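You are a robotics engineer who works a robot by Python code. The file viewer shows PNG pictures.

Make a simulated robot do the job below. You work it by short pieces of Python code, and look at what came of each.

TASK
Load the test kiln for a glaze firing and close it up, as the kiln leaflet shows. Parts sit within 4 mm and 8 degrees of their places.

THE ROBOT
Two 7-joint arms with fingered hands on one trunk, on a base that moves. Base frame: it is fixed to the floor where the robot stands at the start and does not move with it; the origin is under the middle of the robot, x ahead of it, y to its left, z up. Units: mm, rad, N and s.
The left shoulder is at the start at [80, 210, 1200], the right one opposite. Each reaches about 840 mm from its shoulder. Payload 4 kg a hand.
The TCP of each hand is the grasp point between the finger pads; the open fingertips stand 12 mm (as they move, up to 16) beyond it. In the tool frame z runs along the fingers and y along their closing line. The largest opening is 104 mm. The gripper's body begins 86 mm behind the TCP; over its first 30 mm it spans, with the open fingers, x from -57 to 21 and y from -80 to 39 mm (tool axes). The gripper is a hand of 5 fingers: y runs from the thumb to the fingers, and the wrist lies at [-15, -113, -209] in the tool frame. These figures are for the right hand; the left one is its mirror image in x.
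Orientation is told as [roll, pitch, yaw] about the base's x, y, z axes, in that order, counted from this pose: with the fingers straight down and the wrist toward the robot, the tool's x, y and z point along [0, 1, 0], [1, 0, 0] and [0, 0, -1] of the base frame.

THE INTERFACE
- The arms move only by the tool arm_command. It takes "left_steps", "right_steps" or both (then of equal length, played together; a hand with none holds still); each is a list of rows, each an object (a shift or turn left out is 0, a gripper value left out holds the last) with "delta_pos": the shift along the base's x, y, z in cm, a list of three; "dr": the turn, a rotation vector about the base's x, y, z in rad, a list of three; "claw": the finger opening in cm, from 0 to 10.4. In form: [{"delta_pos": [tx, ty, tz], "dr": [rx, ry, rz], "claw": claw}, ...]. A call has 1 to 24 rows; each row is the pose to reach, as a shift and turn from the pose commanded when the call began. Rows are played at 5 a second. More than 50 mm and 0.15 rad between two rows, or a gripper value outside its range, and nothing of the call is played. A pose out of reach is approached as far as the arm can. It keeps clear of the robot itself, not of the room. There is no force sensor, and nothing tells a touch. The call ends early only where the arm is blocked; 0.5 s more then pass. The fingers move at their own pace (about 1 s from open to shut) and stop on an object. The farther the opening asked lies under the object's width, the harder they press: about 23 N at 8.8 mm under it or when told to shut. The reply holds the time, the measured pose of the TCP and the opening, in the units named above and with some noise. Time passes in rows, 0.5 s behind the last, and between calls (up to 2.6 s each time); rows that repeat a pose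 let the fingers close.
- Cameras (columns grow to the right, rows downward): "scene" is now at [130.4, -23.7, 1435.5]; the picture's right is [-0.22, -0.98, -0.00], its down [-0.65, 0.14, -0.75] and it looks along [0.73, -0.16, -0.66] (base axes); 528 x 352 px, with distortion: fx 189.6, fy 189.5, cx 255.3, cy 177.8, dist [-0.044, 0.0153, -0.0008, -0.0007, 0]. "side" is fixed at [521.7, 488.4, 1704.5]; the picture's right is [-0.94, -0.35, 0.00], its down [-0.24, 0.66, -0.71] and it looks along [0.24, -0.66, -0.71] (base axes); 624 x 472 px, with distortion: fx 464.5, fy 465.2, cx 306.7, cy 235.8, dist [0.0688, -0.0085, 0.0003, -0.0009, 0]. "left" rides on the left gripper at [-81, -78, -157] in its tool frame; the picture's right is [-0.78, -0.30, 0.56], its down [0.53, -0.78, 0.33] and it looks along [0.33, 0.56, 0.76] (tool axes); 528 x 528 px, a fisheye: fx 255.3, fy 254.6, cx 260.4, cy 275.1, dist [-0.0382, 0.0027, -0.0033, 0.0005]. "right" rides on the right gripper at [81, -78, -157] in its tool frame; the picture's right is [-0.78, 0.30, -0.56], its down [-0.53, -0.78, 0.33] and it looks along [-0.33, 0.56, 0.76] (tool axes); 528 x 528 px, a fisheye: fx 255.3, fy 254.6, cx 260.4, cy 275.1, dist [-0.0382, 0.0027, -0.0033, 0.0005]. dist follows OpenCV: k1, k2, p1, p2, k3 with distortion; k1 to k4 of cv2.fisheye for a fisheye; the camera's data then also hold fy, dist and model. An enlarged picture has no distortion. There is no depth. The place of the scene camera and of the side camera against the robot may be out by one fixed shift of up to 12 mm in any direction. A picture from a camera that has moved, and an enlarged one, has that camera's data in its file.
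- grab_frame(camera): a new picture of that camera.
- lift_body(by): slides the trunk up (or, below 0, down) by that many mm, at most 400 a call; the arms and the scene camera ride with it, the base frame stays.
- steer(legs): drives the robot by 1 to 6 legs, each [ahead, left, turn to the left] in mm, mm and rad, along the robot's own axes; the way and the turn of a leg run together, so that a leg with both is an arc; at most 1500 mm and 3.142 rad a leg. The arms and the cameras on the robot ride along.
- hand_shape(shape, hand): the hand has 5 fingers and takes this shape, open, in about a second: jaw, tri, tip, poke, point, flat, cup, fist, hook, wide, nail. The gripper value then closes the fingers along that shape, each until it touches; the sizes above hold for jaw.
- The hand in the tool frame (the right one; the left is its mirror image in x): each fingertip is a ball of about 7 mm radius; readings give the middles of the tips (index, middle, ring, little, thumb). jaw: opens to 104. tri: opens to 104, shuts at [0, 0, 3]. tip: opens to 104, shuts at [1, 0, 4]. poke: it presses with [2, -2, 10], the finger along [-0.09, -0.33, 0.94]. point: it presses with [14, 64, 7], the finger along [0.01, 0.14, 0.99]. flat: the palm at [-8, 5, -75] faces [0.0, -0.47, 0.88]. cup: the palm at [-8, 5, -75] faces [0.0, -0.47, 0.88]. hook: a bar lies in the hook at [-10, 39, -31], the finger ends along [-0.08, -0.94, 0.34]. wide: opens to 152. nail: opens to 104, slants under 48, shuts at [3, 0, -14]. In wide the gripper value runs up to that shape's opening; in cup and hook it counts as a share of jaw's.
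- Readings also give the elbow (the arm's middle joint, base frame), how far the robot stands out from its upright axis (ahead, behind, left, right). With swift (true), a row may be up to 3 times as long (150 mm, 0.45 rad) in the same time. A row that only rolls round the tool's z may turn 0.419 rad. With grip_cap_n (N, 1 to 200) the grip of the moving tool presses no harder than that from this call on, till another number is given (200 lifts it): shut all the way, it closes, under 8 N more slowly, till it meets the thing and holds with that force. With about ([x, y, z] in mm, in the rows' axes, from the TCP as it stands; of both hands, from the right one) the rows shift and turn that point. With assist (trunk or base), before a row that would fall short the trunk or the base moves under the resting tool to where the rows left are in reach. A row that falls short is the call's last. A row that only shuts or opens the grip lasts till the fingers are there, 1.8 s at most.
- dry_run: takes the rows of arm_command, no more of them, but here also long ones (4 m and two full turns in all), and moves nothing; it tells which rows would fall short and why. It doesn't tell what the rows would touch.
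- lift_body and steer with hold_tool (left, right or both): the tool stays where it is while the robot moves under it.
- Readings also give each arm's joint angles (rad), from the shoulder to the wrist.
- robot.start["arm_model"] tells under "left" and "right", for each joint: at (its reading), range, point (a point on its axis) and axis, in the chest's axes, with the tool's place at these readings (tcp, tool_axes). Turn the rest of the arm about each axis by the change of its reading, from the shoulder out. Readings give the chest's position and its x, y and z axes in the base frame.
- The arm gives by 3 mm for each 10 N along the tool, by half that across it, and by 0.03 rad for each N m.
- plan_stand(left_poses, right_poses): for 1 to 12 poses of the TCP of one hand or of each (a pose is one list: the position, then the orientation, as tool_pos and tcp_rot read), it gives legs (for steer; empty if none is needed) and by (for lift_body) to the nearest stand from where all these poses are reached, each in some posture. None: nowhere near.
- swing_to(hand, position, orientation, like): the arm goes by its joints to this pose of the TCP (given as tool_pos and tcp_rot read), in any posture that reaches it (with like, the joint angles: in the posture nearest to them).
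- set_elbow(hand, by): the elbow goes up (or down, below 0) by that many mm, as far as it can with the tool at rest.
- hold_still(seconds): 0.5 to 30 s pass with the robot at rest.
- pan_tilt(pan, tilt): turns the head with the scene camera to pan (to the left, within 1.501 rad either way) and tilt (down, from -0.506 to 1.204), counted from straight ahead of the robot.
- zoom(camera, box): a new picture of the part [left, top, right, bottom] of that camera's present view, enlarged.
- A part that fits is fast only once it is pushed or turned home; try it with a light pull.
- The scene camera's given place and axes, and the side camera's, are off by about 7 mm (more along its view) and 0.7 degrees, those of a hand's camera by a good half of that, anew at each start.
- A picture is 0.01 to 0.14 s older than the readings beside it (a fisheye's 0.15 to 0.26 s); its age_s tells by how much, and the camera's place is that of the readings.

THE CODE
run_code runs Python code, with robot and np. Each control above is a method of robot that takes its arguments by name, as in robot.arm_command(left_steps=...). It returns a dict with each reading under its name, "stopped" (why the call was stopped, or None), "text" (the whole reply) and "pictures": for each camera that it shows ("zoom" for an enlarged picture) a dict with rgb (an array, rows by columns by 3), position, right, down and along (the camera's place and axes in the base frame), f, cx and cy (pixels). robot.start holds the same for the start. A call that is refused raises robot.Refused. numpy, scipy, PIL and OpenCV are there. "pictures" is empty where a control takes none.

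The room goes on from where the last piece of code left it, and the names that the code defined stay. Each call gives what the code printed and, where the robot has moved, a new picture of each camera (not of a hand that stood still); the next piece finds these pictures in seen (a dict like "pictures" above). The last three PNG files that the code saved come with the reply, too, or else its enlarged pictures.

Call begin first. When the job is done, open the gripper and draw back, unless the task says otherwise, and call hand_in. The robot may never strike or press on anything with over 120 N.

Request:
begin()

```text
The code runs in /workdir/runs/start0.
t: 0.0
left_tool_pos: [491.8, 40.8, 1160.1]
left_tcp_rot: [0.002, 0.001, -0.001]
left_finger_gap: 103.7
left_shape: jaw
left_fingertips: [[-5.6, 58.4, 2.9], [11.2, 59.0, 4.2], [27.2, 60.2, -0.2], [42.8, 56.7, -18.9], [0.1, -58.7, 2.2]]
left_joint angles: [-0.878, 1.309, 0.494, 1.674, -0.934, -2.014, -0.227]
left_elbow: [253.6, -14.8, 1106.4]
right_tool_pos: [453.9, -394.3, 1118.3]
right_tcp_rot: [0.002, 0.002, 0.001]
right_finger_gap: 103.6
right_shape: jaw
right_fingertips: [[5.6, 58.0, 3.3], [-10.5, 59.8, 4.5], [-27.4, 59.4, -0.2], [-43.0, 56.7, -18.5], [-0.4, -58.9, 1.4]]
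right_joint angles: [1.023, 1.141, -0.447, 1.768, 0.923, -2.014, 0.065]
right_elbow: [211.1, -438.8, 1056.8]
trunk travel left (down, up): [-575.0, 265.0]
robot x, y, heading: [-2.4, 0.8, 0.001]
stands out: [568.0, 270.0, 299.0, 509.0]
chest position: [3.0, -2.1, 1199.4]
chest axes: [[1.0, 0.0, -0.0025], [0.0, 1.0, 0.0016], [0.0025, -0.0016, 1.0]]
head pan, tilt: [-0.216, 0.723]
at 0 s; pictures: scene, right, left, side
```

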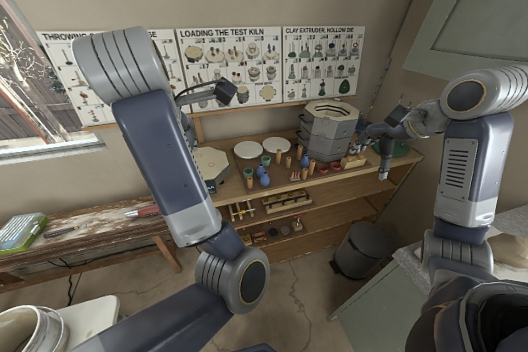

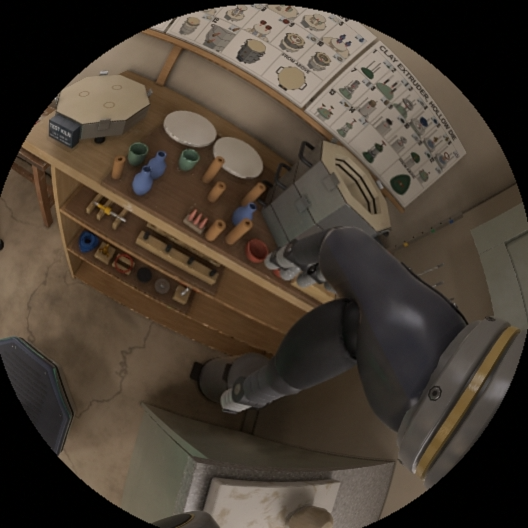

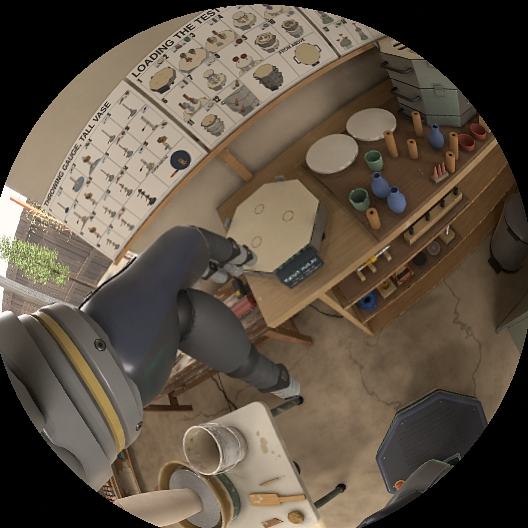

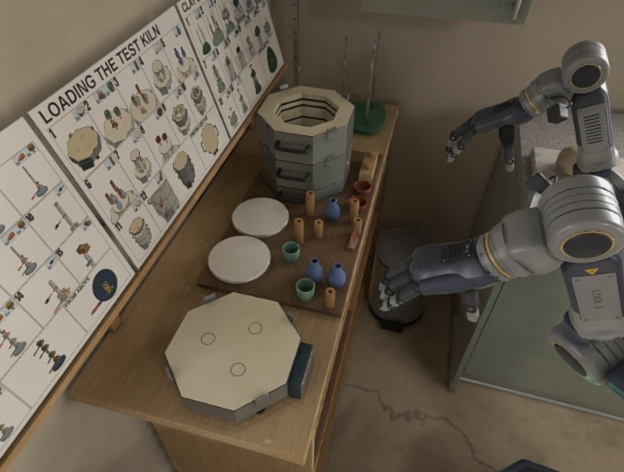

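```python
from PIL import Image
import cv2
print(robot.start.keys())
print(robot.start['arm_model'])
for k,v in robot.start['pictures'].items():
    print(k,{a:b for a,b in v.items() if a!='rgb'})
r=robot.zoom(camera='scene',box=[172,20,288,112])
print(r['text'])
z=r['pictures']['zoom']
print(z['rgb'].shape,{a:b for a,b in z.items() if a!='rgb'})
```

```text
dict_keys(['stopped', 'text', 't', 'left_tool_pos', 'left_tcp_rot', 'left_finger_gap', 'left_shape', 'left_fingertips', 'left_joint angles', 'left_elbow', 'right_tool_pos', 'right_tcp_rot', 'right_finger_gap', 'right_shape', 'right_fingertips', 'right_joint angles', 'right_elbow', 'trunk travel left (down, up)', 'robot x, y, heading', 'stands out', 'chest position', 'chest axes', 'head pan, tilt', 'pictures', 'arm_model'])
{'left': {'at': [-0.87773, 1.30987, 0.4934, 1.67307, -0.9334, -2.01428, -0.22602], 'range': [[-1.8675, 1.8675], [-1.15192, 2.16421], [-2.56563, 2.56563], [0.03491, 2.56563], [-2.86234, 2.86234], [-2.00713, 2.00713], [-3.00197, 3.00197]], 'point': [[76.9, 212.1, 69.9], [77.0, 212.0, -0.1], [132.7, 145.0, -23.0], [252.3, -13.7, -93.7], [281.4, 20.5, -6.5], [371.5, 62.2, 171.7], [413.8, 62.0, 116.0]], 'axis': [[-0.0025, 0.0016, 1.0], [-0.7692, -0.639, -0.0008], [-0.618, 0.7436, 0.2553], [-0.6005, -0.656, 0.4572], [-0.4417, -0.2044, -0.8735], [0.1783, -0.9743, 0.1379], [-0.6047, 0.002, 0.7965]], 'slides': [False, False, False, False, False, False, False], 'tcp': [485.7, 46.6, -37.1], 'tool_axes': [[0.0003, 1.0, -0.0024], [1.0, -0.0003, 0.0036], [0.0036, -0.0024, -1.0]]}, 'right': {'at': [1.02276, 1.14092, -0.44611, 1.76837, 0.9238, -2.01446, 0.06458], 'range': [[-1.8675, 1.8675], [-1.15192, 2.16421], [-2.56563, 2.56563], [0.03491, 2.56563], [-2.86234, 2.86234], [-2.00713, 2.00713], [-3.00197, 3.00197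]], 'point': [[76.9, -207.9, 70.6], [77.0, -208.0, 0.6], [119.8, -277.9, -36.7], [208.2, -439.1, -140.1], [240.6, -417.8, -50.1], [334.1, -405.7, 130.9], [376.4, -405.8, 75.1]], 'axis': [[0.0025, -0.0016, -1.0], [-0.8536, -0.521, -0.0012], [0.4746, -0.7766, -0.4144], [-0.6773, -0.6228, 0.3915], [0.458, 0.0594, 0.887], [0.0511, -0.9979, 0.0405], [0.605, -0.0013, -0.7962]], 'slides': [False, False, False, False, False, False, False], 'tcp': [448.4, -391.0, -77.9], 'tool_axes': [[0.0004, 1.0, -0.0014], [1.0, -0.0003, 0.004], [0.004, -0.0014, -1.0]]}}
scene {'position': array([ 130.4,  -23.7, 1435.5]), 'right': array([-0.2153, -0.9765, -0.0011]), 'down': array([-0.6474,  0.1436, -0.7485]), 'along': array([ 0.7311, -0.1605, -0.6632]), 'f': 189.6, 'cx': 255.3, 'cy': 177.8, 'fy': 189.5, 'dist': array([-0.044 ,  0.0153, -0.0008, -0.0007,  0.    ]), 'model': 'radial', 'age_s': 0.047}
right {'position': array([ 375.9, -313.5, 1276. ]), 'right': array([ 0.2963, -0.7768,  0.5557]), 'down': array([-0.777 , -0.5344, -0.3327]), 'along': array([ 0.5555, -0.3333, -0.7619]), 'f': 255.3, 'cx': 260.4, 'cy': 275.1, 'fy': 254.6, 'dist': array([-0.0382,  0.0027, -0.0033,  0.0005]), 'model': 'fisheye', 'age_s': 0.218}
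left {'position': array([ 413.5,  -38.8, 1317.3]), 'right': array([-0.2968, -0.776 , -0.5564]), 'down': array([-0.7772,  0.5348, -0.3313]), 'along': array([ 0.5547,  0.3342, -0.762 ]), 'f': 255.3, 'cx': 260.4, 'cy': 275.1, 'fy': 254.6, 'dist': array([-0.0382,  0.0027, -0.0033,  0.0005]), 'model': 'fisheye', 'age_s': 0.239}
side {'position': array([ 521.7,  488.4, 1704.5]), 'right': array([-0.9384, -0.3454,  0.    ]), 'down': array([-0.2439,  0.6625, -0.7082]), 'along': array([ 0.2446, -0.6646, -0.706 ]), 'f': 464.5, 'cx': 306.7, 'cy': 235.8, 'fy': 465.2, 'dist': array([ 0.0688, -0.0085,  0.0003, -0.0009,  0.    ]), 'model': 'radial', 'age_s': 0.096}
3.70 times; it has an f, cx and cy of its own
(354, 528, 3) {'position': array([ 130.4,  -23.7, 1435.5]), 'right': array([-0.2153, -0.9765, -0.0011]), 'down': array([-0.6474,  0.1436, -0.7485]), 'along': array([ 0.7311, -0.1605, -0.6632]), 'f': 701.4, 'cx': 359.6, 'cy': 598.7, 'age_s': 0.047}
at 0 s; pictures: 002_zoom.png
```

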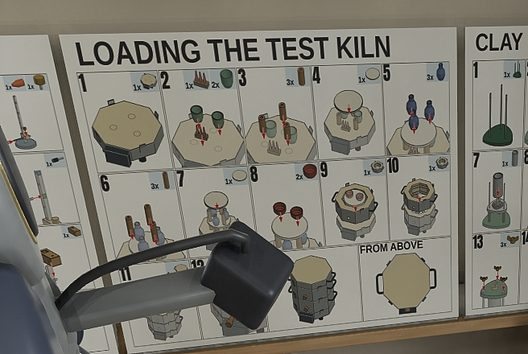

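```python
def Z(cam,box,name=None):
    r=robot.zoom(camera=cam,box=list(box))
    z=r['pictures']['zoom']
    if name: Image.fromarray(z['rgb']).save(name)
    return z
def tile(ims,name,cols=2):
    ims=[i['rgb'] if isinstance(i,dict) else i for i in ims]
    h=max(i.shape[0] for i in ims); w=max(i.shape[1] for i in ims)
    rows=(len(ims)+cols-1)//cols
    out=np.zeros((rows*h,cols*w,3),np.uint8)
    for k,i in enumerate(ims):
        out[(k//cols)*h:(k//cols)*h+i.shape[0],(k%cols)*w:(k%cols)*w+i.shape[1]]=i
    Image.fromarray(out).save(name)
a=Z('scene',[180,34,230,66]); b=Z('scene',[222,34,282,66])
c=Z('side',[30,80,150,200]); d=Z('side',[110,30,240,170]); e=Z('side',[90,150,200,260]); f=Z('side',[150,100,240,200])
tile([a,b],'a.png',1); tile([c,d,e,f],'b.png')
```

```text
at 0 s; pictures: a.png, b.png
```

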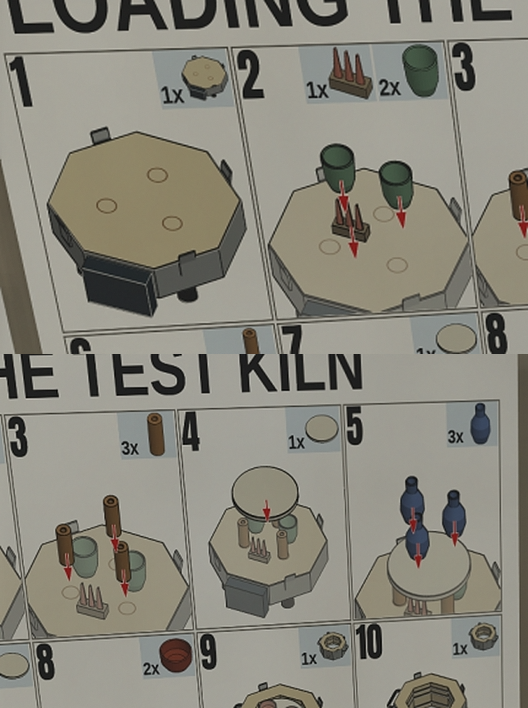

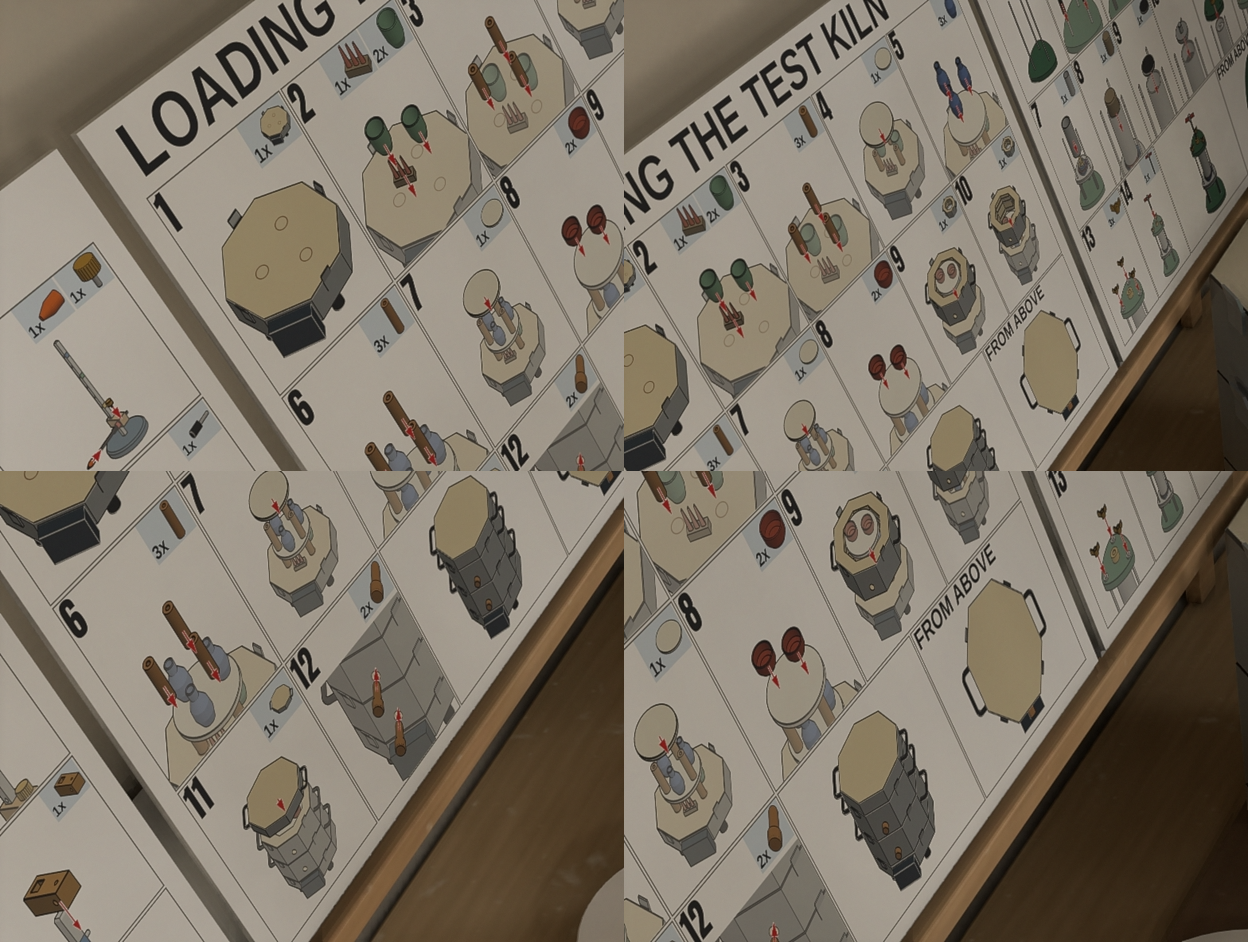

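```python
a=Z('side',[150,270,330,430]); b=Z('side',[270,170,390,320]); c=Z('side',[240,70,400,220]); d=Z('side',[190,180,310,300])
tile([a,b,c,d],'a.png')
a=Z('scene',[290,90,380,170]); b=Z('scene',[225,130,315,200]); c=Z('scene',[290,135,380,195]); d=Z('scene',[180,130,250,200])
tile([a,b,c,d],'b.png')
```

```text
at 0 s; pictures: a.png, b.png
```

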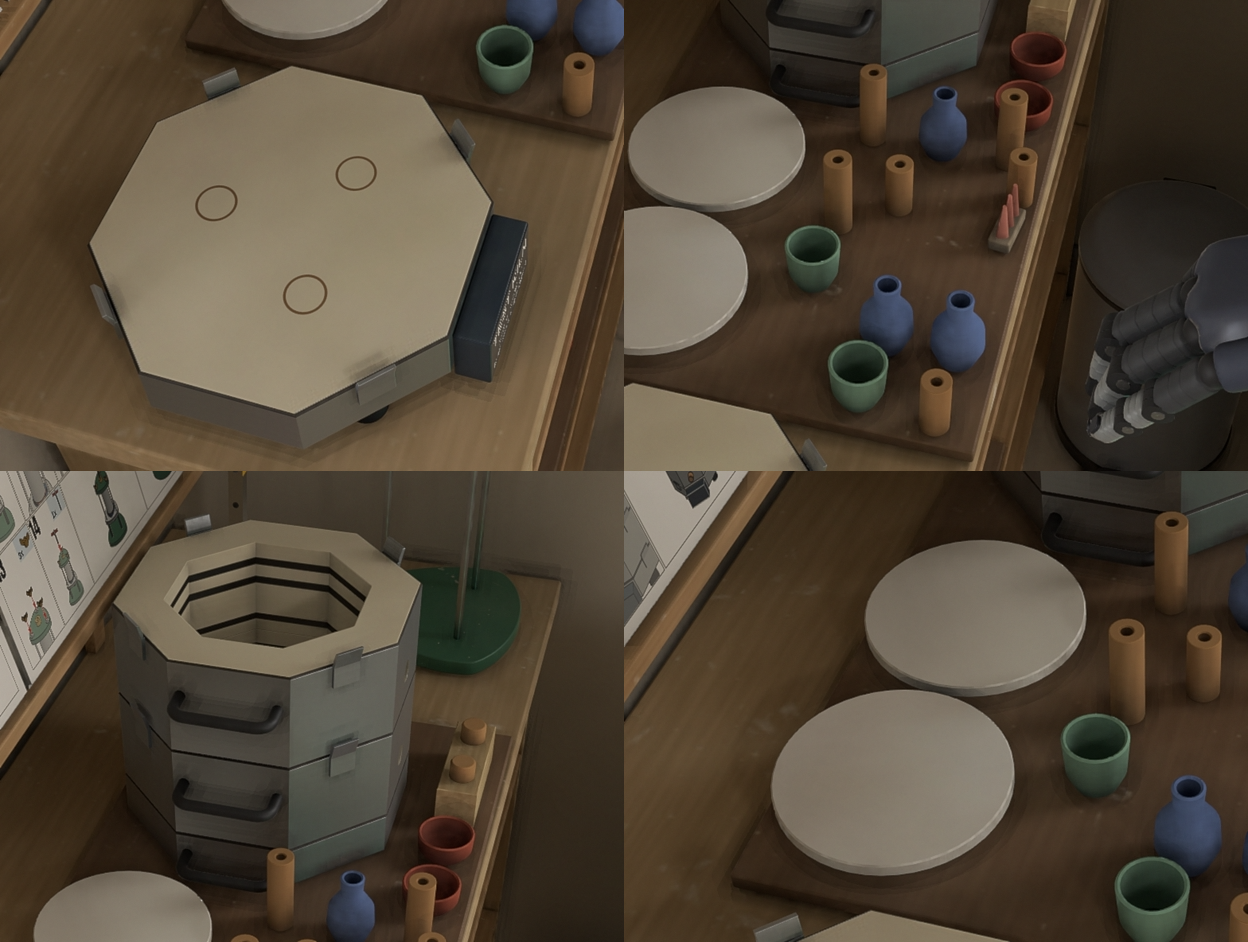

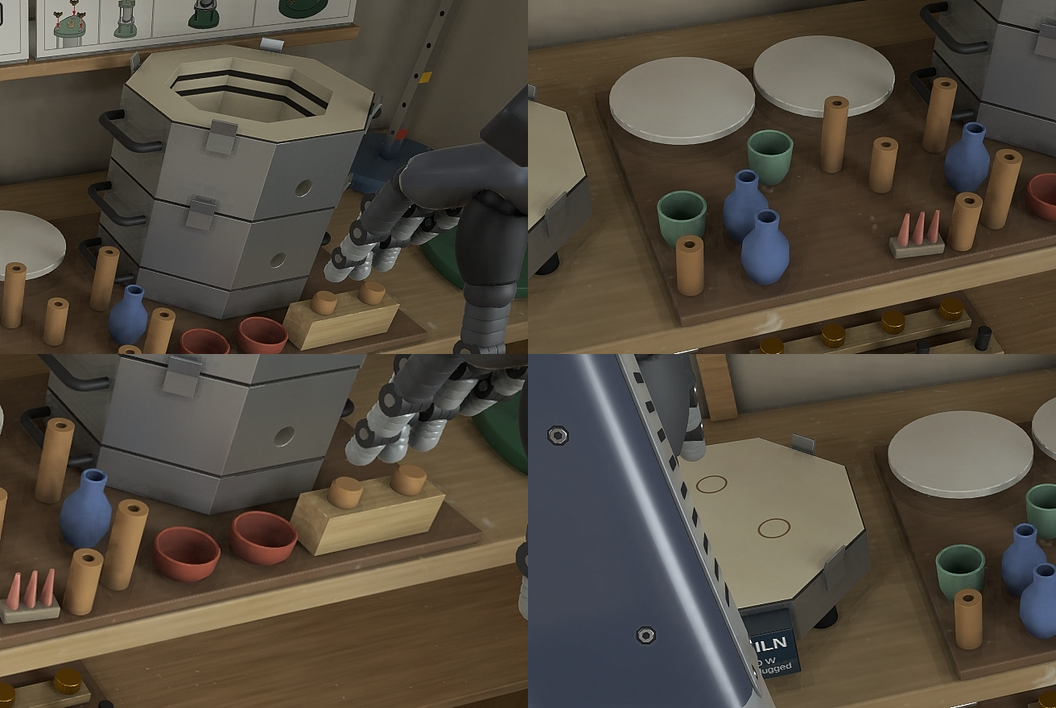

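```python
lib = r'''
import numpy as np, cv2
from PIL import Image, ImageDraw
from scipy.spatial.transform import Rotation as Rot
def Kmat(c): return np.array([[c['f'],0,c['cx']],[0,c.get('fy',c['f']),c['cy']],[0,0,1.]])
def Rcam(c):
    R=np.array([c['right'],c['down'],c['along']],float)
    u,s,vt=np.linalg.svd(R); return u@vt
def ray(c,uv):
    uv=np.array(uv,float).reshape(-1,1,2)
    m=c.get('model')
    if m=='fisheye':
        x=(uv[:,0,0]-c['cx'])/c['f']; y=(uv[:,0,1]-c['cy'])/c.get('fy',c['f'])
        td=np.hypot(x,y); th=td.copy(); k=c['dist']
        for i in range(20):
            f=th*(1+k[0]*th**2+k[1]*th**4+k[2]*th**6+k[3]*th**8)-td
            df=1+3*k[0]*th**2+5*k[1]*th**4+7*k[2]*th**6+9*k[3]*th**8
            th=th-f/df
        s=np.sin(th)/np.maximum(td,1e-9)
        d=np.c_[x*s,y*s,np.cos(th)]
    else:
        p=cv2.undistortPoints(uv,Kmat(c),np.array(c['dist'],float) if m=='radial' else None).reshape(-1,2)
        d=np.c_[p,np.ones(len(p))]
    d=d@Rcam(c); d/=np.linalg.norm(d,axis=1)[:,None]
    return d[0] if len(d)==1 else d
def proj(c,P):
    P=np.array(P,float); one=P.ndim==1; P=P.reshape(-1,3)
    q=(P-c['position'])@Rcam(c).T
    m=c.get('model')
    if m=='fisheye':
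        r=np.hypot(q[:,0],q[:,1]); th=np.arctan2(r,q[:,2]); k=c['dist']
        td=th*(1+k[0]*th**2+k[1]*th**4+k[2]*th**6+k[3]*th**8)
        x=q[:,0]/np.maximum(r,1e-9)*td; y=q[:,1]/np.maximum(r,1e-9)*td
    else:
        x=q[:,0]/q[:,2]; y=q[:,1]/q[:,2]
        if m=='radial':
            k1,k2,p1,p2,k3=c['dist']; r2=x*x+y*y; g=1+k1*r2+k2*r2**2+k3*r2**3
            x,y=x*g+2*p1*x*y+p2*(r2+2*x*x), y*g+p1*(r2+2*y*y)+2*p2*x*y
    o=np.c_[x*c['f']+c['cx'],y*c.get('fy',c['f'])+c['cy']]
    return o[0] if one else o
def onz(c,uv,z):
    d=ray(c,uv); p=np.array(c['position'],float)
    if d.ndim==1: return p+d*(z-p[2])/d[2]
    return p+d*((z-p[2])/d[:,2])[:,None]
def tri(*obs):
    A=np.zeros((3,3)); b=np.zeros(3); L=[]
    for c,uv in obs:
        d=ray(c,uv); p=np.array(c['position'],float); M=np.eye(3)-np.outer(d,d); A+=M; b+=M@p; L.append((M,p))
    X=np.linalg.solve(A,b)
    return X,[round(float(np.linalg.norm(M@(X-p))),1) for M,p in L]
R0=np.array([[0,1,0],[1,0,0],[0,0,-1.]]).T
def rpy2R(rpy): return Rot.from_euler('xyz',rpy).as_matrix()@R0
def R2rpy(R): return Rot.from_matrix(R@R0.T).as_euler('xyz')
'''
open('lib.py','w').write(lib); exec(lib)
np.set_printoptions(precision=1,suppress=True)
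S=robot.start['pictures']
sa=Z('side',[150,270,330,430]); sb=Z('side',[270,170,390,320]); sc=Z('side',[240,70,400,220]); 
ca=Z('scene',[290,90,380,170]); cb=Z('scene',[225,130,315,200]); cc=Z('scene',[290,135,380,195]); cd=Z('scene',[180,130,250,200])
print('circ right',tri((sa,(356,173)),(cd,(773-528,528-354))))
print('circ back',tri((sa,(216,202)),(cd,(711-528,484-354))))
print('post s1',tri((sb,(936-624,375)),(cb,(690-528,241))))
print('post s2',tri((sb,(899-624,161)),(cb,(885-528,143))))
print('post s3',tri((sb,(1023-624,154)),(cb,(968-528,198))))
print('post l1',tri((sb,(837-624,157)),(cb,(837-528,101))))
print('post l2',tri((sb,(873-624,71)),(cb,(945-528,83))))
print('post l3',tri((sb,(1014-624,95)),(cb,(1009-528,155))))
print('vase1',tri((sb,(887-624,284)),(cb,(746-528,176))))
print('vase2',tri((sb,(961-624,299)),(cb,(767-528,216))))
print('vase3',tri((sb,(945-624,93)),(cb,(975-528,128))))
print('cup1',tri((sb,(858-624,359)),(cb,(681-528,205))))
print('cup2',tri((sb,(812-624,243)),(cb,(770-528,142))))
print('shelf2',tri((sb,(717-624,145)),(cb,(824-528,72))))
print('ringtop corner',tri((sc,(290,677-471)),(ca,(168,123))))
print('ringtop corner2',tri((sc,(400,645-471)),(ca,(275,141))))
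print('board corner',tri((sa,(614,137)),(cb,(681-528,325))))
print('poster corner',tri((S['side'],(29,110)),(S['scene'],(175,28))))
```

```text
circ right (array([800.2,  29. , 934.5]), [8.3, 8.3])
circ back (array([875.7,  81. , 936.1]), [8.7, 8.7])
post s1 (array([ 693.9, -121. ,  922.6]), [7.0, 7.0])
post s2 (array([ 789. , -320.2,  919.6]), [9.0, 9.0])
post s3 (array([ 699.4, -362.5,  918.7]), [8.8, 8.8])
post l1 (array([ 827.3, -283.9,  944.7]), [10.0, 10.0])
post l2 (array([ 837.1, -393.7,  942.6]), [10.5, 10.5])
post l3 (array([ 720.1, -404.4,  941.6]), [9.6, 9.6])
vase1 (array([ 750.2, -180. ,  934.7]), [8.6, 8.6])
vase2 (array([ 696.5, -184.7,  933.9]), [8.2, 8.2])
vase3 (array([ 776.6, -399.7,  931.6]), [10.1, 10.1])
cup1 (array([ 751.7, -124.1,  912.6]), [7.6, 7.6])
cup2 (array([ 824.4, -221.1,  911. ]), [9.4, 9.4])
shelf2 (array([ 942.9, -309.4,  901.3]), [11.9, 11.9])
ringtop corner (array([ 844.6, -436.8, 1082.8]), [9.3, 9.3])
ringtop corner2 (array([ 778.6, -513.4, 1083.6]), [11.8, 11.8])
board corner (array([ 659.5, -105.4,  863.5]), [7.0, 7.0])
poster corner (array([1057.9,   83. , 1387.8]), [10.4, 10.4])
at 0 s; pictures: 021_zoom.png, 022_zoom.png, 023_zoom.png
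```

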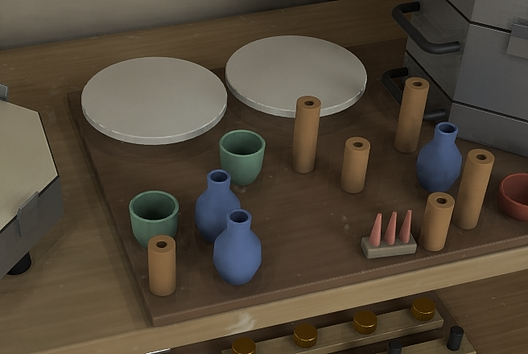

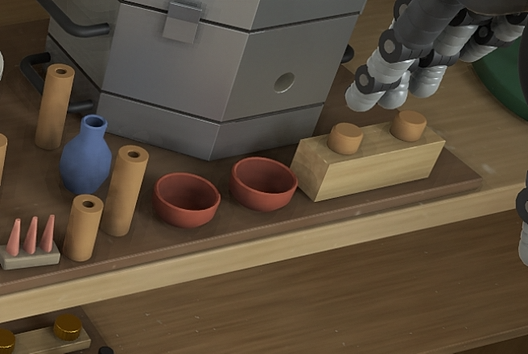

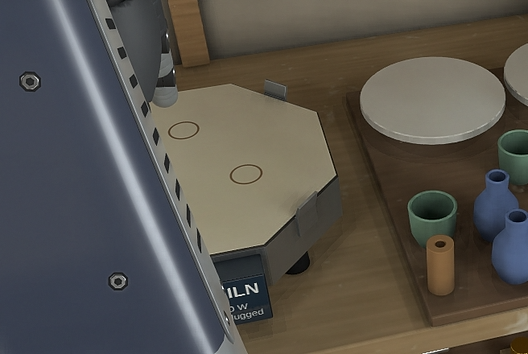

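```python
lib2 = r'''
ST={}
def upd(r):
    for k,v in r.items():
        if k not in('pictures','text'): ST[k]=v
    if r.get('stopped'): print('STOPPED:',r['stopped'])
    return r
def pose(h): return np.array(ST[h+'_tool_pos'],float), rpy2R(ST[h+'_tcp_rot'])
def mkrows(p0,Ra,wps,step,rstep):
    rows=[]; pp,Rp=p0,Ra
    for w in wps:
        p1=np.array(w[0],float) if w[0] is not None else pp
        R1=w[1] if len(w)>1 and w[1] is not None else Rp
        rv=Rot.from_matrix(R1@Rp.T).as_rotvec()
        n=int(max(1,np.ceil(np.linalg.norm(p1-pp)/step),np.ceil(np.linalg.norm(rv)/rstep)))
        for i in range(1,n+1):
            p=pp+(p1-pp)*i/n; R=Rot.from_rotvec(rv*i/n).as_matrix()@Rp
            rows.append((p,R))
        pp,Rp=p1,R1
    return rows
def torows(rows,p0,Ra,claw=None):
    o=[]
    for p,R in rows:
        d={'delta_pos':[float(x) for x in (p-p0)/10],'dr':[float(x) for x in Rot.from_matrix(R@Ra.T).as_rotvec()]}
        if claw is not None: d['claw']=float(claw)/10
        o.append(d)
    return o
def path(h,wps,claw=None,step=35,rstep=0.12,**kw):
    p0,Ra=pose(h); rows=mkrows(p0,Ra,wps,step,rstep)
    while rows:
        ch,rows=rows[:24],rows[24:]
        r=upd(robot.arm_command(**{h+'_steps':torows(ch,p0,Ra,claw)},**kw))
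        if r.get('stopped'): break
        p0,Ra=ch[-1]
    return r
def go(h,p=None,R=None,claw=None,**kw): return path(h,[(p,R)],claw=claw,**kw)
def dry(h,wps,step=60,rstep=0.3):
    p0,Ra=pose(h); rows=mkrows(p0,Ra,wps,step,rstep)
    if len(rows)>24: rows=[rows[int(i)] for i in np.linspace(0,len(rows)-1,24)]
    r=robot.dry_run(**{h+'_steps':torows(rows,p0,Ra)}); return r['text']
def grab(cam):
    r=robot.grab_frame(camera=cam); upd(r); return r['pictures'][cam]
def show(h=None):
    for hh in (['left','right'] if h is None else [h]):
        print(hh,np.round(ST[hh+'_tool_pos'],1).tolist(),np.round(ST[hh+'_tcp_rot'],3).tolist(),'gap',ST[hh+'_finger_gap'],'elbow',np.round(ST[hh+'_elbow']).tolist(),'q',np.round(ST[hh+'_joint angles'],2).tolist())
'''
open('lib2.py','w').write(lib2); exec(lib2)
upd(robot.start)
print(dry('left',[([440,330,1160],None)]))
r=go('left',[440,330,1160]); print(r['text'])
ims=[]
for pan,tilt in [(-1.2,0.9),(1.2,0.9),(0,1.2),(-0.2,0.35)]:
    r=upd(robot.pan_tilt(pan=pan,tilt=tilt)); ims.append(r['pictures'].get('scene') or grab('scene'))
print(r['text'])
tile(ims,'a.png')
```

```text
every row is in reach
left fingertips at the last pose, as now bent (base frame): [[496.0, 327.0, 1158.0], [497.0, 344.0, 1157.0], [498.0, 361.0, 1161.0], [495.0, 376.0, 1180.0], [379.0, 333.0, 1159.0]]
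t: 2.3
left_tool_pos: [439.3, 333.0, 1160.2]
left_tcp_rot: [0.001, 0.001, -0.003]
left_finger_gap: 103.7
left_shape: jaw
left_fingertips: [[-5.6, 58.4, 2.9], [11.2, 59.0, 4.2], [27.2, 60.2, -0.2], [42.8, 56.7, -18.9], [0.1, -58.7, 2.2]]
left_joint angles: [-0.489, 1.894, 1.127, 1.857, -1.363, -1.782, -1.339]
left_elbow: [323.7, 63.1, 1287.3]
right_tool_pos: [454.4, -395.4, 1117.9]
right_tcp_rot: [0.002, 0.002, 0.001]
right_finger_gap: 103.6
right_shape: jaw
right_fingertips: [[5.6, 58.0, 3.3], [-10.5, 59.8, 4.5], [-27.4, 59.4, -0.2], [-43.0, 56.7, -18.5], [-0.4, -58.9, 1.4]]
right_joint angles: [1.026, 1.134, -0.447, 1.77, 0.923, -2.012, 0.061]
right_elbow: [210.6, -438.6, 1060.4]
left joints allow a turn about the tool's z of: [0.0, -2.618]
trunk travel left (down, up): [-575.0, 265.0]
robot x, y, heading: [-2.4, 0.8, 0.001]
stands out: [530.0, 270.0, 395.0, 508.0]
chest position: [2.6, -0.0, 1201.8]
chest axes: [[1.0, 0.0, -0.0022], [0.0, 1.0, 0.0005], [0.0022, -0.0005, 1.0]]
head pan, tilt: [-0.216, 0.723]
t: 9.9
left_tool_pos: [440.2, 332.2, 1161.3]
left_tcp_rot: [0.002, 0.001, -0.001]
left_finger_gap: 103.7
left_shape: jaw
left_fingertips: [[-5.6, 58.4, 2.9], [11.2, 59.0, 4.2], [27.2, 60.2, -0.2], [42.8, 56.7, -18.9], [0.1, -58.7, 2.2]]
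left_joint angles: [-0.49, 1.89, 1.126, 1.861, -1.363, -1.78, -1.339]
left_elbow: [324.6, 60.3, 1289.7]
right_tool_pos: [454.6, -394.9, 1118.3]
right_tcp_rot: [0.003, 0.002, 0.001]
right_finger_gap: 103.6
right_shape: jaw
right_fingertips: [[5.6, 58.0, 3.3], [-10.5, 59.8, 4.5], [-27.4, 59.4, -0.2], [-43.0, 56.7, -18.5], [-0.4, -58.9, 1.4]]
right_joint angles: [1.026, 1.134, -0.447, 1.768, 0.922, -2.011, 0.061]
right_elbow: [210.6, -438.6, 1060.4]
trunk travel left (down, up): [-575.0, 265.0]
robot x, y, heading: [-2.4, 0.8, 0.001]
stands out: [530.0, 270.0, 394.0, 508.0]
chest position: [2.5, -1.4, 1201.4]
chest axes: [[1.0, 0.0, -0.0025], [0.0, 1.0, 0.0009], [0.0025, -0.0009, 1.0]]
head pan, tilt: [-0.201, 0.353]
at 10 s; pictures: scene, left, side, a.png
```

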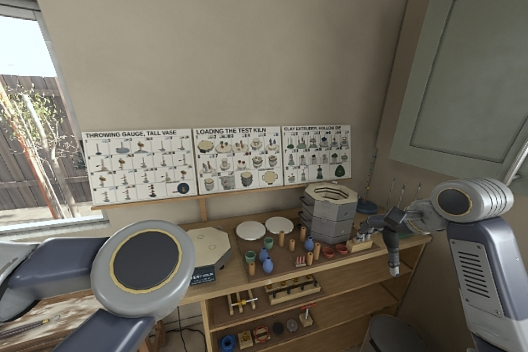

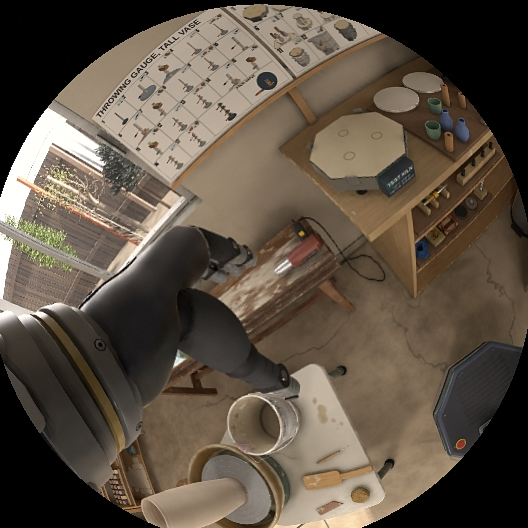

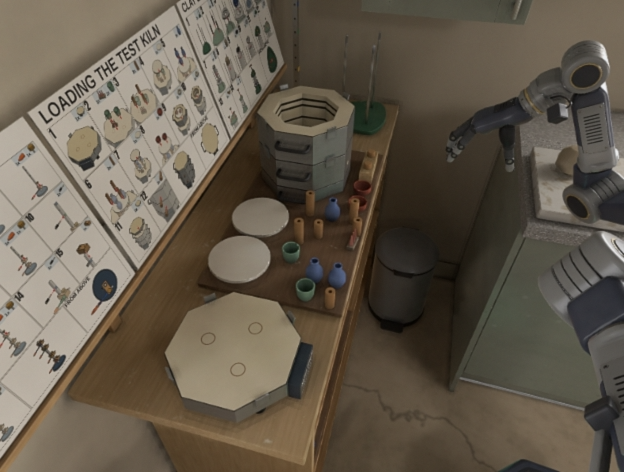

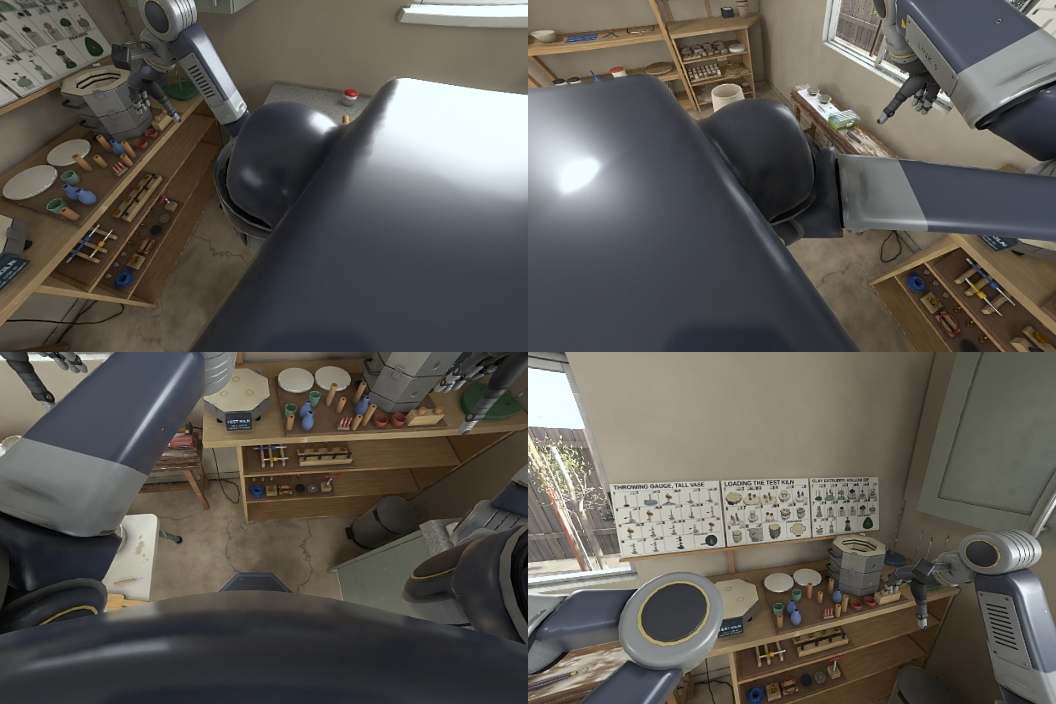

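```python
sd=seen['side']; c=ims[2]
print('cab corner floor',onz(sd,(451,388),0), onz(c,(338,570-352),0))
print('cab floor2',onz(sd,(600,413),0))
print('bin',onz(sd,(392,326),0),onz(c,(350,535-352),0))
print('bench foot',onz(c,(247,522-352),0),onz(c,(340,521-352),0))
print('wheel foot',onz(c,(178,540-352),0), 'wheel table corner (z=500)',onz(c,(158,516-352),500),onz(c,(152,598-352),500))
print(tri((c,(156,517-352)),(seen['left'],(318,367))))
print('base front',onz(c,(235,572-352),200),onz(c,(273,572-352),200))
print('counter corner',tri((sd,(521,233)),(S['right'],(190,463))))
print('wall cabinet corner',tri((sd,(525,24)),(seen['scene'],(390,160))))
lib3=r'''
from scipy.optimize import least_squares
AM=robot.start['arm_model']
def fk(h,q,all=False):
    m=AM[h]; R=np.eye(3); t=np.zeros(3); pts=[]; axs=[]
    for i in range(7):
        a=np.array(m['axis'][i],float); a/=np.linalg.norm(a); p=np.array(m['point'][i],float)
        pts.append(R@p+t); axs.append(R@a)
        th=q[i]-m['at'][i]; K=np.array([[0,-a[2],a[1]],[a[2],0,-a[0]],[-a[1],a[0],0]])
        Ri=np.eye(3)+np.sin(th)*K+(1-np.cos(th))*K@K
        t=R@(p-Ri@p)+t; R=R@Ri
    P=R@np.array(m['tcp'])+t; T=R@np.array(m['tool_axes']).T
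    return (P,T,np.array(pts),np.array(axs)) if all else (P,T)
def chest(): return np.array(ST['chest position'],float), np.array(ST['chest axes'],float).T
def ik(h,p,R,q0,ch=None,margin=0.05,w=0.0,elb=None):
    cp,cR=ch if ch is not None else chest()
    pl=cR.T@(np.array(p,float)-cp); Rl=cR.T@R
    rg=np.array(AM[h]['range']); lo=rg[:,0]+margin; hi=rg[:,1]-margin
    q0=np.clip(q0,lo+1e-3,hi-1e-3)
    def f(q):
        P,T=fk(h,q)
        return np.r_[(P-pl),300*Rot.from_matrix(T@Rl.T).as_rotvec(),(0.5+w)*(q-q0)]
    def J(q):
        P,T,pts,axs=fk(h,q,True)
        return np.vstack([np.cross(axs,P-pts).T,300*axs.T,(0.5+w)*np.eye(7)])
    s=least_squares(f,q0,jac=J,bounds=(lo,hi),max_nfev=60)
    P,T,pts,axs=fk(h,s.x,True)
    return s.x,float(np.linalg.norm(s.fun[:6])),pts@cR.T+cp
def iks(h,p,R,n=30,ch=None,seed=0,margin=0.05):
    rng=np.random.default_rng(seed); rg=np.array(AM[h]['range']); out=[]
    for i in range(n):
        q,e,pts=ik(h,p,R,rng.uniform(rg[:,0],rg[:,1]),ch,margin)
        if e<1.5:
            mg=np.min(np.r_[q-rg[:,0],rg[:,1]-q]); out.append((mg,q,pts))
    out.sort(key=lambda a:-a[0]); return out
'''
open('lib3.py','w').write(lib3); exec(lib3)
cp,cR=chest()
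for h in ['left','right']:
    P,T=fk(h,ST[h+'_joint angles']); print(cR@P+cp,ST[h+'_tool_pos'])
for mg,q,pts in iks('left',[440,330,1160],R0,40): print(round(mg,2),np.round(q,2).tolist(),pts[3],pts[5])
```

```text
cab corner floor [ 299.  -526.7    0. ] [ 314.7 -610.4    0. ]
cab floor2 [-218.3 -624.7    0. ]
bin [ 574.2 -725.1    0. ] [ 588.1 -749.1    0. ]
bench foot [701.   65.6   0. ] [ 708.8 -688.3   -0. ]
wheel foot [549.5 601.3   0. ] wheel table corner (z=500) [520.4 511.9 500. ] [111.5 466.3 500. ]
(array([507. , 524.6, 506.8]), [8.2, 8.2])
base front [274.3 126.3 200. ] [ 273.9 -111.3  200. ]
counter corner (array([ 293.2, -489.4,  876.7]), [14.0, 14.0])
wall cabinet corner (array([ 461.6, -384.9, 1386. ]), [11.9, 11.9])
[ 436.3  333.8 1160.1] [440.2, 332.2, 1161.3]
[ 450.6 -393.4 1119.7] [454.6, -394.9, 1118.3]
0.46 [1.38, 1.68, -0.97, 1.86, 1.53, -1.54, 0.51] [ 120.4  507.7 1222.9] [ 326.6  345.1 1369.3]
0.41 [1.35, 1.64, -0.94, 1.86, 1.5, -1.6, 0.5] [ 130.   506.9 1209.4] [ 326.6  345.1 1369.3]
0.37 [1.4, 1.71, -0.99, 1.86, -1.58, 1.51, -2.64] [ 115.1  507.7 1230.6] [ 326.5  344.9 1369.2]
0.27 [1.26, 1.53, -0.83, 1.86, 1.39, -1.74, 0.48] [ 157.8  499.6 1174.3] [ 326.6  345.1 1369.3]
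0.21 [1.21, 1.48, -0.78, 1.86, 1.34, -1.8, 0.47] [ 170.5  494.2 1159.9] [ 326.6  345.1 1369.3]
0.18 [-0.55, 1.98, 1.19, 1.86, 1.7, 1.67, 1.8] [ 307.2   50.  1314.4] [ 326.6  345.  1369.3]
0.17 [-0.47, 1.83, 1.09, 1.86, -1.31, -1.84, -1.31] [ 331.9   61.6 1268.8] [ 326.5  345.  1369.2]
0.15 [1.56, 2.01, -1.21, 1.86, -1.31, 1.17, -2.68] [  64.4  484.9 1323.4] [ 326.5  344.9 1369.2]
0.15 [1.56, 2.01, -1.21, 1.86, -1.31, 1.17, -2.68] [  64.3  484.9 1323.5] [ 326.5  344.9 1369.2]
0.14 [1.16, 1.44, -0.72, 1.86, 1.28, -1.87, 0.45] [ 184.1  487.  1145.7] [ 326.6  345.1 1369.3]
0.11 [1.14, 1.42, -0.7, 1.86, -1.88, 1.89, -2.7] [ 189.9  483.5 1140. ] [ 326.5  345.  1369.2]
0.09 [1.58, 2.08, -1.25, 1.86, 1.89, -1.11, 0.44] [  57.5  476.1 1340.6] [ 326.6  345.1 1369.3]
0.07 [-0.59, 2.1, 1.26, 1.86, -1.53, -1.55, -1.35] [ 286.1   47.9 1347.2] [ 326.5  345.  1369.2]
0.05 [-0.6, 2.11, 1.27, 1.86, -1.55, -1.53, -1.35] [ 283.1   48.  1351.5] [ 326.5  345.  1369.2]
0.05 [-0.6, 2.11, 1.27, 1.86, 1.6, 1.53, 1.79] [ 283.1   48.  1351.5] [ 326.6  345.  1369.3]
0.05 [1.09, 1.37, -0.64, 1.86, 1.2, -1.96, 0.42] [ 204.   474.  1126.8] [ 326.6  345.1 1369.3]
0.05 [-0.6, 2.11, 1.27, 1.86, 1.6, 1.53, 1.79] [ 283.1   48.  1351.5] [ 326.6  345.  1369.3]
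0.05 [1.6, 2.11, -1.27, 1.86, -1.22, 1.07, -2.71] [  53.6  469.9 1351.3] [ 326.5  345.  1369.2]
0.05 [1.09, 1.37, -0.64, 1.86, 1.2, -1.96, 0.42] [ 204.   474.  1126.9] [ 326.6  345.1 1369.3]
0.05 [-0.6, 2.11, 1.27, 1.86, 1.6, 1.53, 1.79] [ 283.1   48.  1351.5] [ 326.6  345.  1369.3]
0.05 [-0.6, 2.11, 1.27, 1.86, 1.6, 1.53, 1.79] [ 283.1   48.  1351.5] [ 326.6  345.  1369.3]
0.05 [-0.6, 2.11, 1.27, 1.86, -1.55, -1.53, -1.35] [ 283.1   48.  1351.5] [ 326.5  345.  1369.2]
0.05 [-0.6, 2.11, 1.27, 1.86, -1.55, -1.53, -1.35] [ 283.1   48.  1351.5] [ 326.5  345.  1369.2]
0.05 [-0.6, 2.11, 1.27, 1.86, 1.6, 1.53, 1.79] [ 283.1   48.  1351.5] [ 326.6  345.  1369.3]
at 10 s; pictures: none, as the robot has not moved
```

```python
print('wall cabinet corner',tri((sd,(362,10)),(seen['scene'],(390,160))))
try:
    r=upd(robot.swing_to(hand='left',position=[420,330,1180],orientation=[0,0,0],like=[1.35,1.64,-0.94,1.86,1.5,-1.6,0.5])); print(r['text'])
except robot.Refused as e: print('refused',e)
```

```text
wall cabinet corner (array([ 836. , -796.3, 1249.4]), [6.6, 6.6])
t: 16.5
left_tool_pos: [420.5, 330.3, 1179.8]
left_tcp_rot: [0.0, -0.001, -0.004]
left_finger_gap: 103.7
left_shape: jaw
left_fingertips: [[-5.6, 58.4, 2.9], [11.2, 59.0, 4.2], [27.2, 60.2, -0.2], [42.8, 56.7, -18.9], [0.1, -58.7, 2.2]]
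left_joint angles: [1.36, 1.628, -0.822, 1.878, 1.529, -1.702, 0.501]
left_elbow: [131.6, 507.0, 1204.0]
right_tool_pos: [453.8, -392.8, 1120.0]
right_tcp_rot: [0.002, 0.002, 0.001]
right_finger_gap: 103.6
right_shape: jaw
right_fingertips: [[5.6, 58.0, 3.3], [-10.5, 59.8, 4.5], [-27.4, 59.4, -0.2], [-43.0, 56.7, -18.5], [-0.4, -58.9, 1.4]]
right_joint angles: [1.023, 1.133, -0.445, 1.768, 0.92, -2.012, 0.059]
right_elbow: [209.9, -440.6, 1058.7]
trunk travel left (down, up): [-575.0, 265.0]
robot x, y, heading: [-2.4, 0.8, 0.001]
stands out: [530.0, 270.0, 573.0, 507.0]
chest position: [2.2, -0.7, 1202.3]
chest axes: [[1.0, 0.0, -0.002], [0.0, 1.0, 0.0], [0.002, 0.0, 1.0]]
head pan, tilt: [-0.201, 0.353]
at 16 s; pictures: scene, left, side
```

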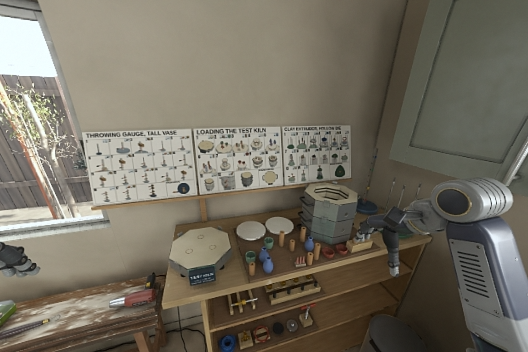

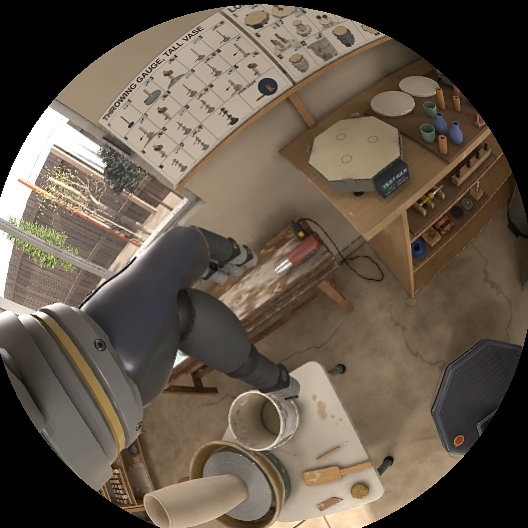

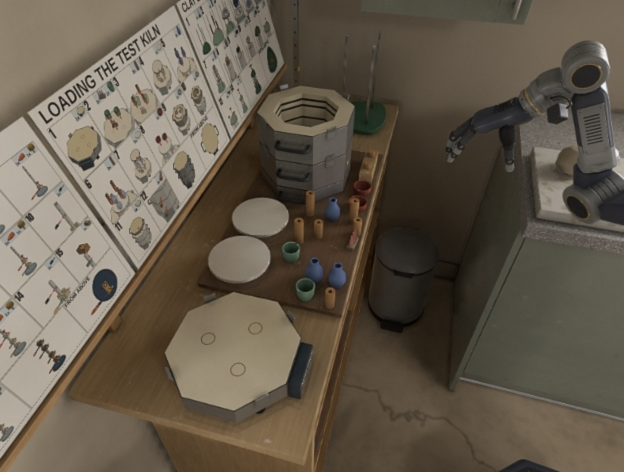

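```python
for mg,q,pts in iks('right',[400,-300,1200],R0,30)[:6]: print(round(mg,2),np.round(q,2).tolist(),pts[3],pts[5])
for mg,q,pts in iks('right',[450,-200,1000],R0,30)[:6]: print(round(mg,2),np.round(q,2).tolist(),pts[3],pts[5])
r=upd(robot.set_elbow(hand='right',by=100)); show('right')
print(dry('right',[([400,-330,1200],None)]))
go('right',[400,-330,1200]); show('right')
r=upd(robot.steer(legs=[[260,0,0]])); print(r['text'])
```

```text
0.35 [1.4, 1.77, -0.82, 1.92, 1.67, -1.66, 0.61] [ 115.  -503.5 1249.7] [ 286.5 -315.  1409.2]
0.12 [1.23, 1.62, -0.68, 1.92, 1.51, -1.88, 0.62] [ 166.5 -496.4 1201.6] [ 286.5 -315.  1409.2]
0.11 [1.64, 2.06, -1.0, 1.92, -1.21, 1.31, -2.61] [  44.6 -477.1 1333.7] [ 286.4 -315.1 1409.1]
0.06 [-0.57, 1.9, 0.91, 1.92, 1.68, 1.95, 1.83] [ 313.7  -41.  1288.3] [ 286.5 -315.  1409.2]
0.05 [-0.56, 1.9, 0.9, 1.92, -1.46, -1.96, -1.31] [ 315.   -42.1 1286.6] [ 286.5 -315.1 1409.2]
0.05 [1.18, 1.57, -0.63, 1.92, -1.69, 1.96, -2.53] [ 183.7 -490.2 1187.4] [ 286.4 -315.1 1409.1]
0.44 [-1.01, 1.3, 1.39, 2.12, -0.88, -1.53, -1.0] [ 216.4   45.7 1119.9] [ 336.5 -215.1 1209.2]
0.44 [-1.02, 1.41, 1.45, 2.12, -0.93, -1.44, -1.06] [ 215.9   54.  1150.8] [ 336.5 -215.1 1209.2]
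0.44 [1.04, 1.23, -1.34, 2.12, 0.85, -1.56, 0.91] [ 204.5 -461.  1097.5] [ 336.5 -215.  1209.2]
0.44 [1.08, 1.46, -1.48, 2.12, 0.97, -1.37, 1.06] [ 202.3 -480.9 1168.4] [ 336.5 -215.  1209.2]
0.44 [-1.02, 1.35, 1.42, 2.12, 2.24, 1.48, 2.11] [ 216.    50.4 1135.2] [ 336.4 -215.  1209.2]
0.4 [-1.03, 1.76, 1.65, 2.12, -1.07, -1.15, -1.26] [ 213.1   54.3 1260.1] [ 336.5 -215.1 1209.2]
right [453.3, -392.5, 1120.2] [0.0, 0.003, 0.001] gap 103.7 elbow [112.0, -508.0, 1156.0] q [1.4, 1.46, -0.96, 1.76, 1.38, -1.57, 0.26]
every row is in reach
right fingertips at the last pose, as now bent (base frame): [[457.0, -325.0, 1196.0], [458.0, -342.0, 1195.0], [458.0, -359.0, 1199.0], [456.0, -374.0, 1218.0], [340.0, -331.0, 1197.0]]
right [400.8, -330.9, 1198.4] [0.0, 0.0, -0.001] gap 103.7 elbow [112.0, -508.0, 1222.0] q [1.41, 1.69, -0.77, 1.88, 1.62, -1.73, 0.51]
t: 21.4
left_tool_pos: [681.3, 331.3, 1179.5]
left_tcp_rot: [0.0, 0.001, -0.003]
left_finger_gap: 103.7
left_shape: jaw
left_fingertips: [[-5.6, 58.4, 2.9], [11.2, 59.0, 4.2], [27.2, 60.2, -0.2], [42.8, 56.7, -18.9], [0.1, -58.7, 2.2]]
left_joint angles: [1.356, 1.634, -0.82, 1.873, 1.532, -1.703, 0.501]
left_elbow: [388.9, 506.7, 1205.7]
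right_tool_pos: [663.6, -329.7, 1198.2]
right_tcp_rot: [0.002, 0.003, 0.002]
right_finger_gap: 103.7
right_shape: jaw
right_fingertips: [[5.6, 58.0, 3.3], [-10.5, 59.8, 4.5], [-27.4, 59.4, -0.2], [-43.0, 56.7, -18.5], [-0.4, -58.9, 1.4]]
right_joint angles: [1.408, 1.688, -0.77, 1.876, 1.62, -1.73, 0.51]
right_elbow: [377.2, -509.4, 1220.7]
trunk travel left (down, up): [-575.0, 265.0]
robot x, y, heading: [265.2, 3.7, 0.008]
stands out: [498.0, 270.0, 572.0, 571.0]
chest position: [263.5, -0.0, 1200.4]
chest axes: [[1.0, 0.0033, -0.0028], [-0.0033, 1.0, 0.0], [0.0028, 0.0, 1.0]]
head pan, tilt: [-0.201, 0.353]
at 21 s; pictures: scene, right, left, side
```

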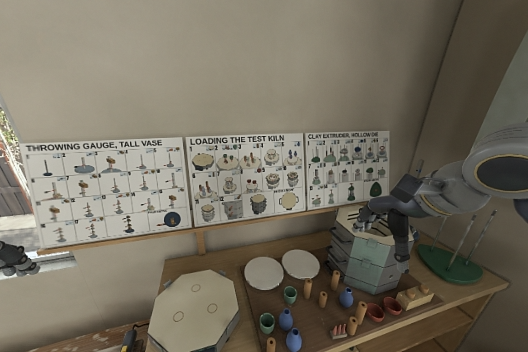

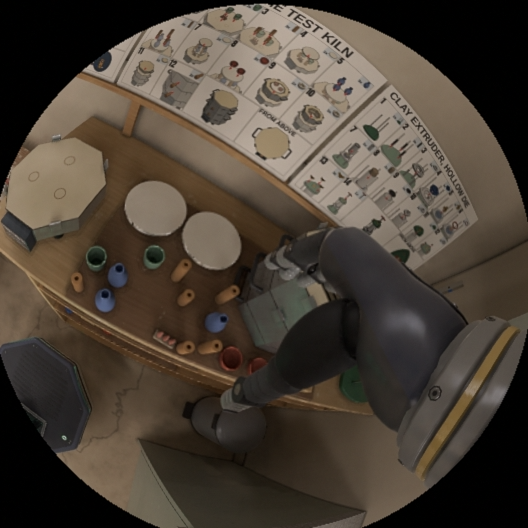

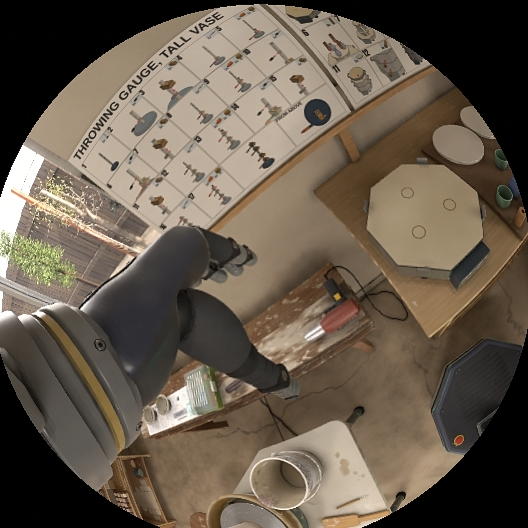

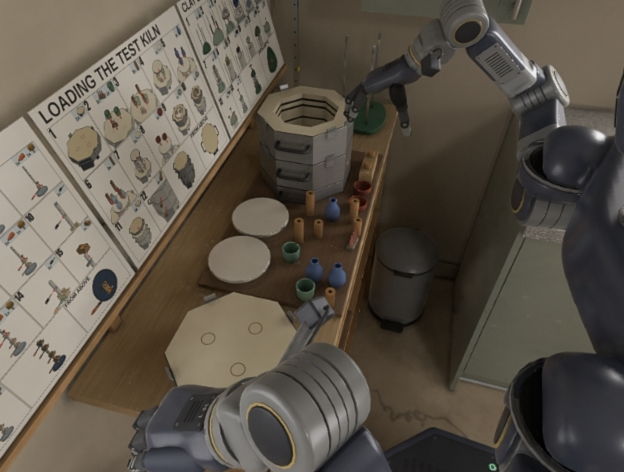

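```python
Rv=rpy2R([0,-0.7,0.1])
print(dry('right',[([720,-200,1250],rpy2R([0,-0.3,0.05])),([880,-90,1270],Rv)]))
path('right',[([720,-200,1250],rpy2R([0,-0.3,0.05])),([880,-90,1270],Rv)]); show('right')
```

```text
every row is in reach
right fingertips at the last pose, as now bent (base frame): [[923.0, -79.0, 1305.0], [926.0, -95.0, 1305.0], [926.0, -113.0, 1308.0], [913.0, -129.0, 1321.0], [834.0, -94.0, 1231.0]]
right [879.1, -87.6, 1270.0] [-0.003, -0.698, 0.101] gap 103.7 elbow [585.0, -382.0, 1222.0] q [0.56, 1.66, -1.06, 1.72, 0.6, -1.3, 0.97]
at 24 s; pictures: scene, right, side
```

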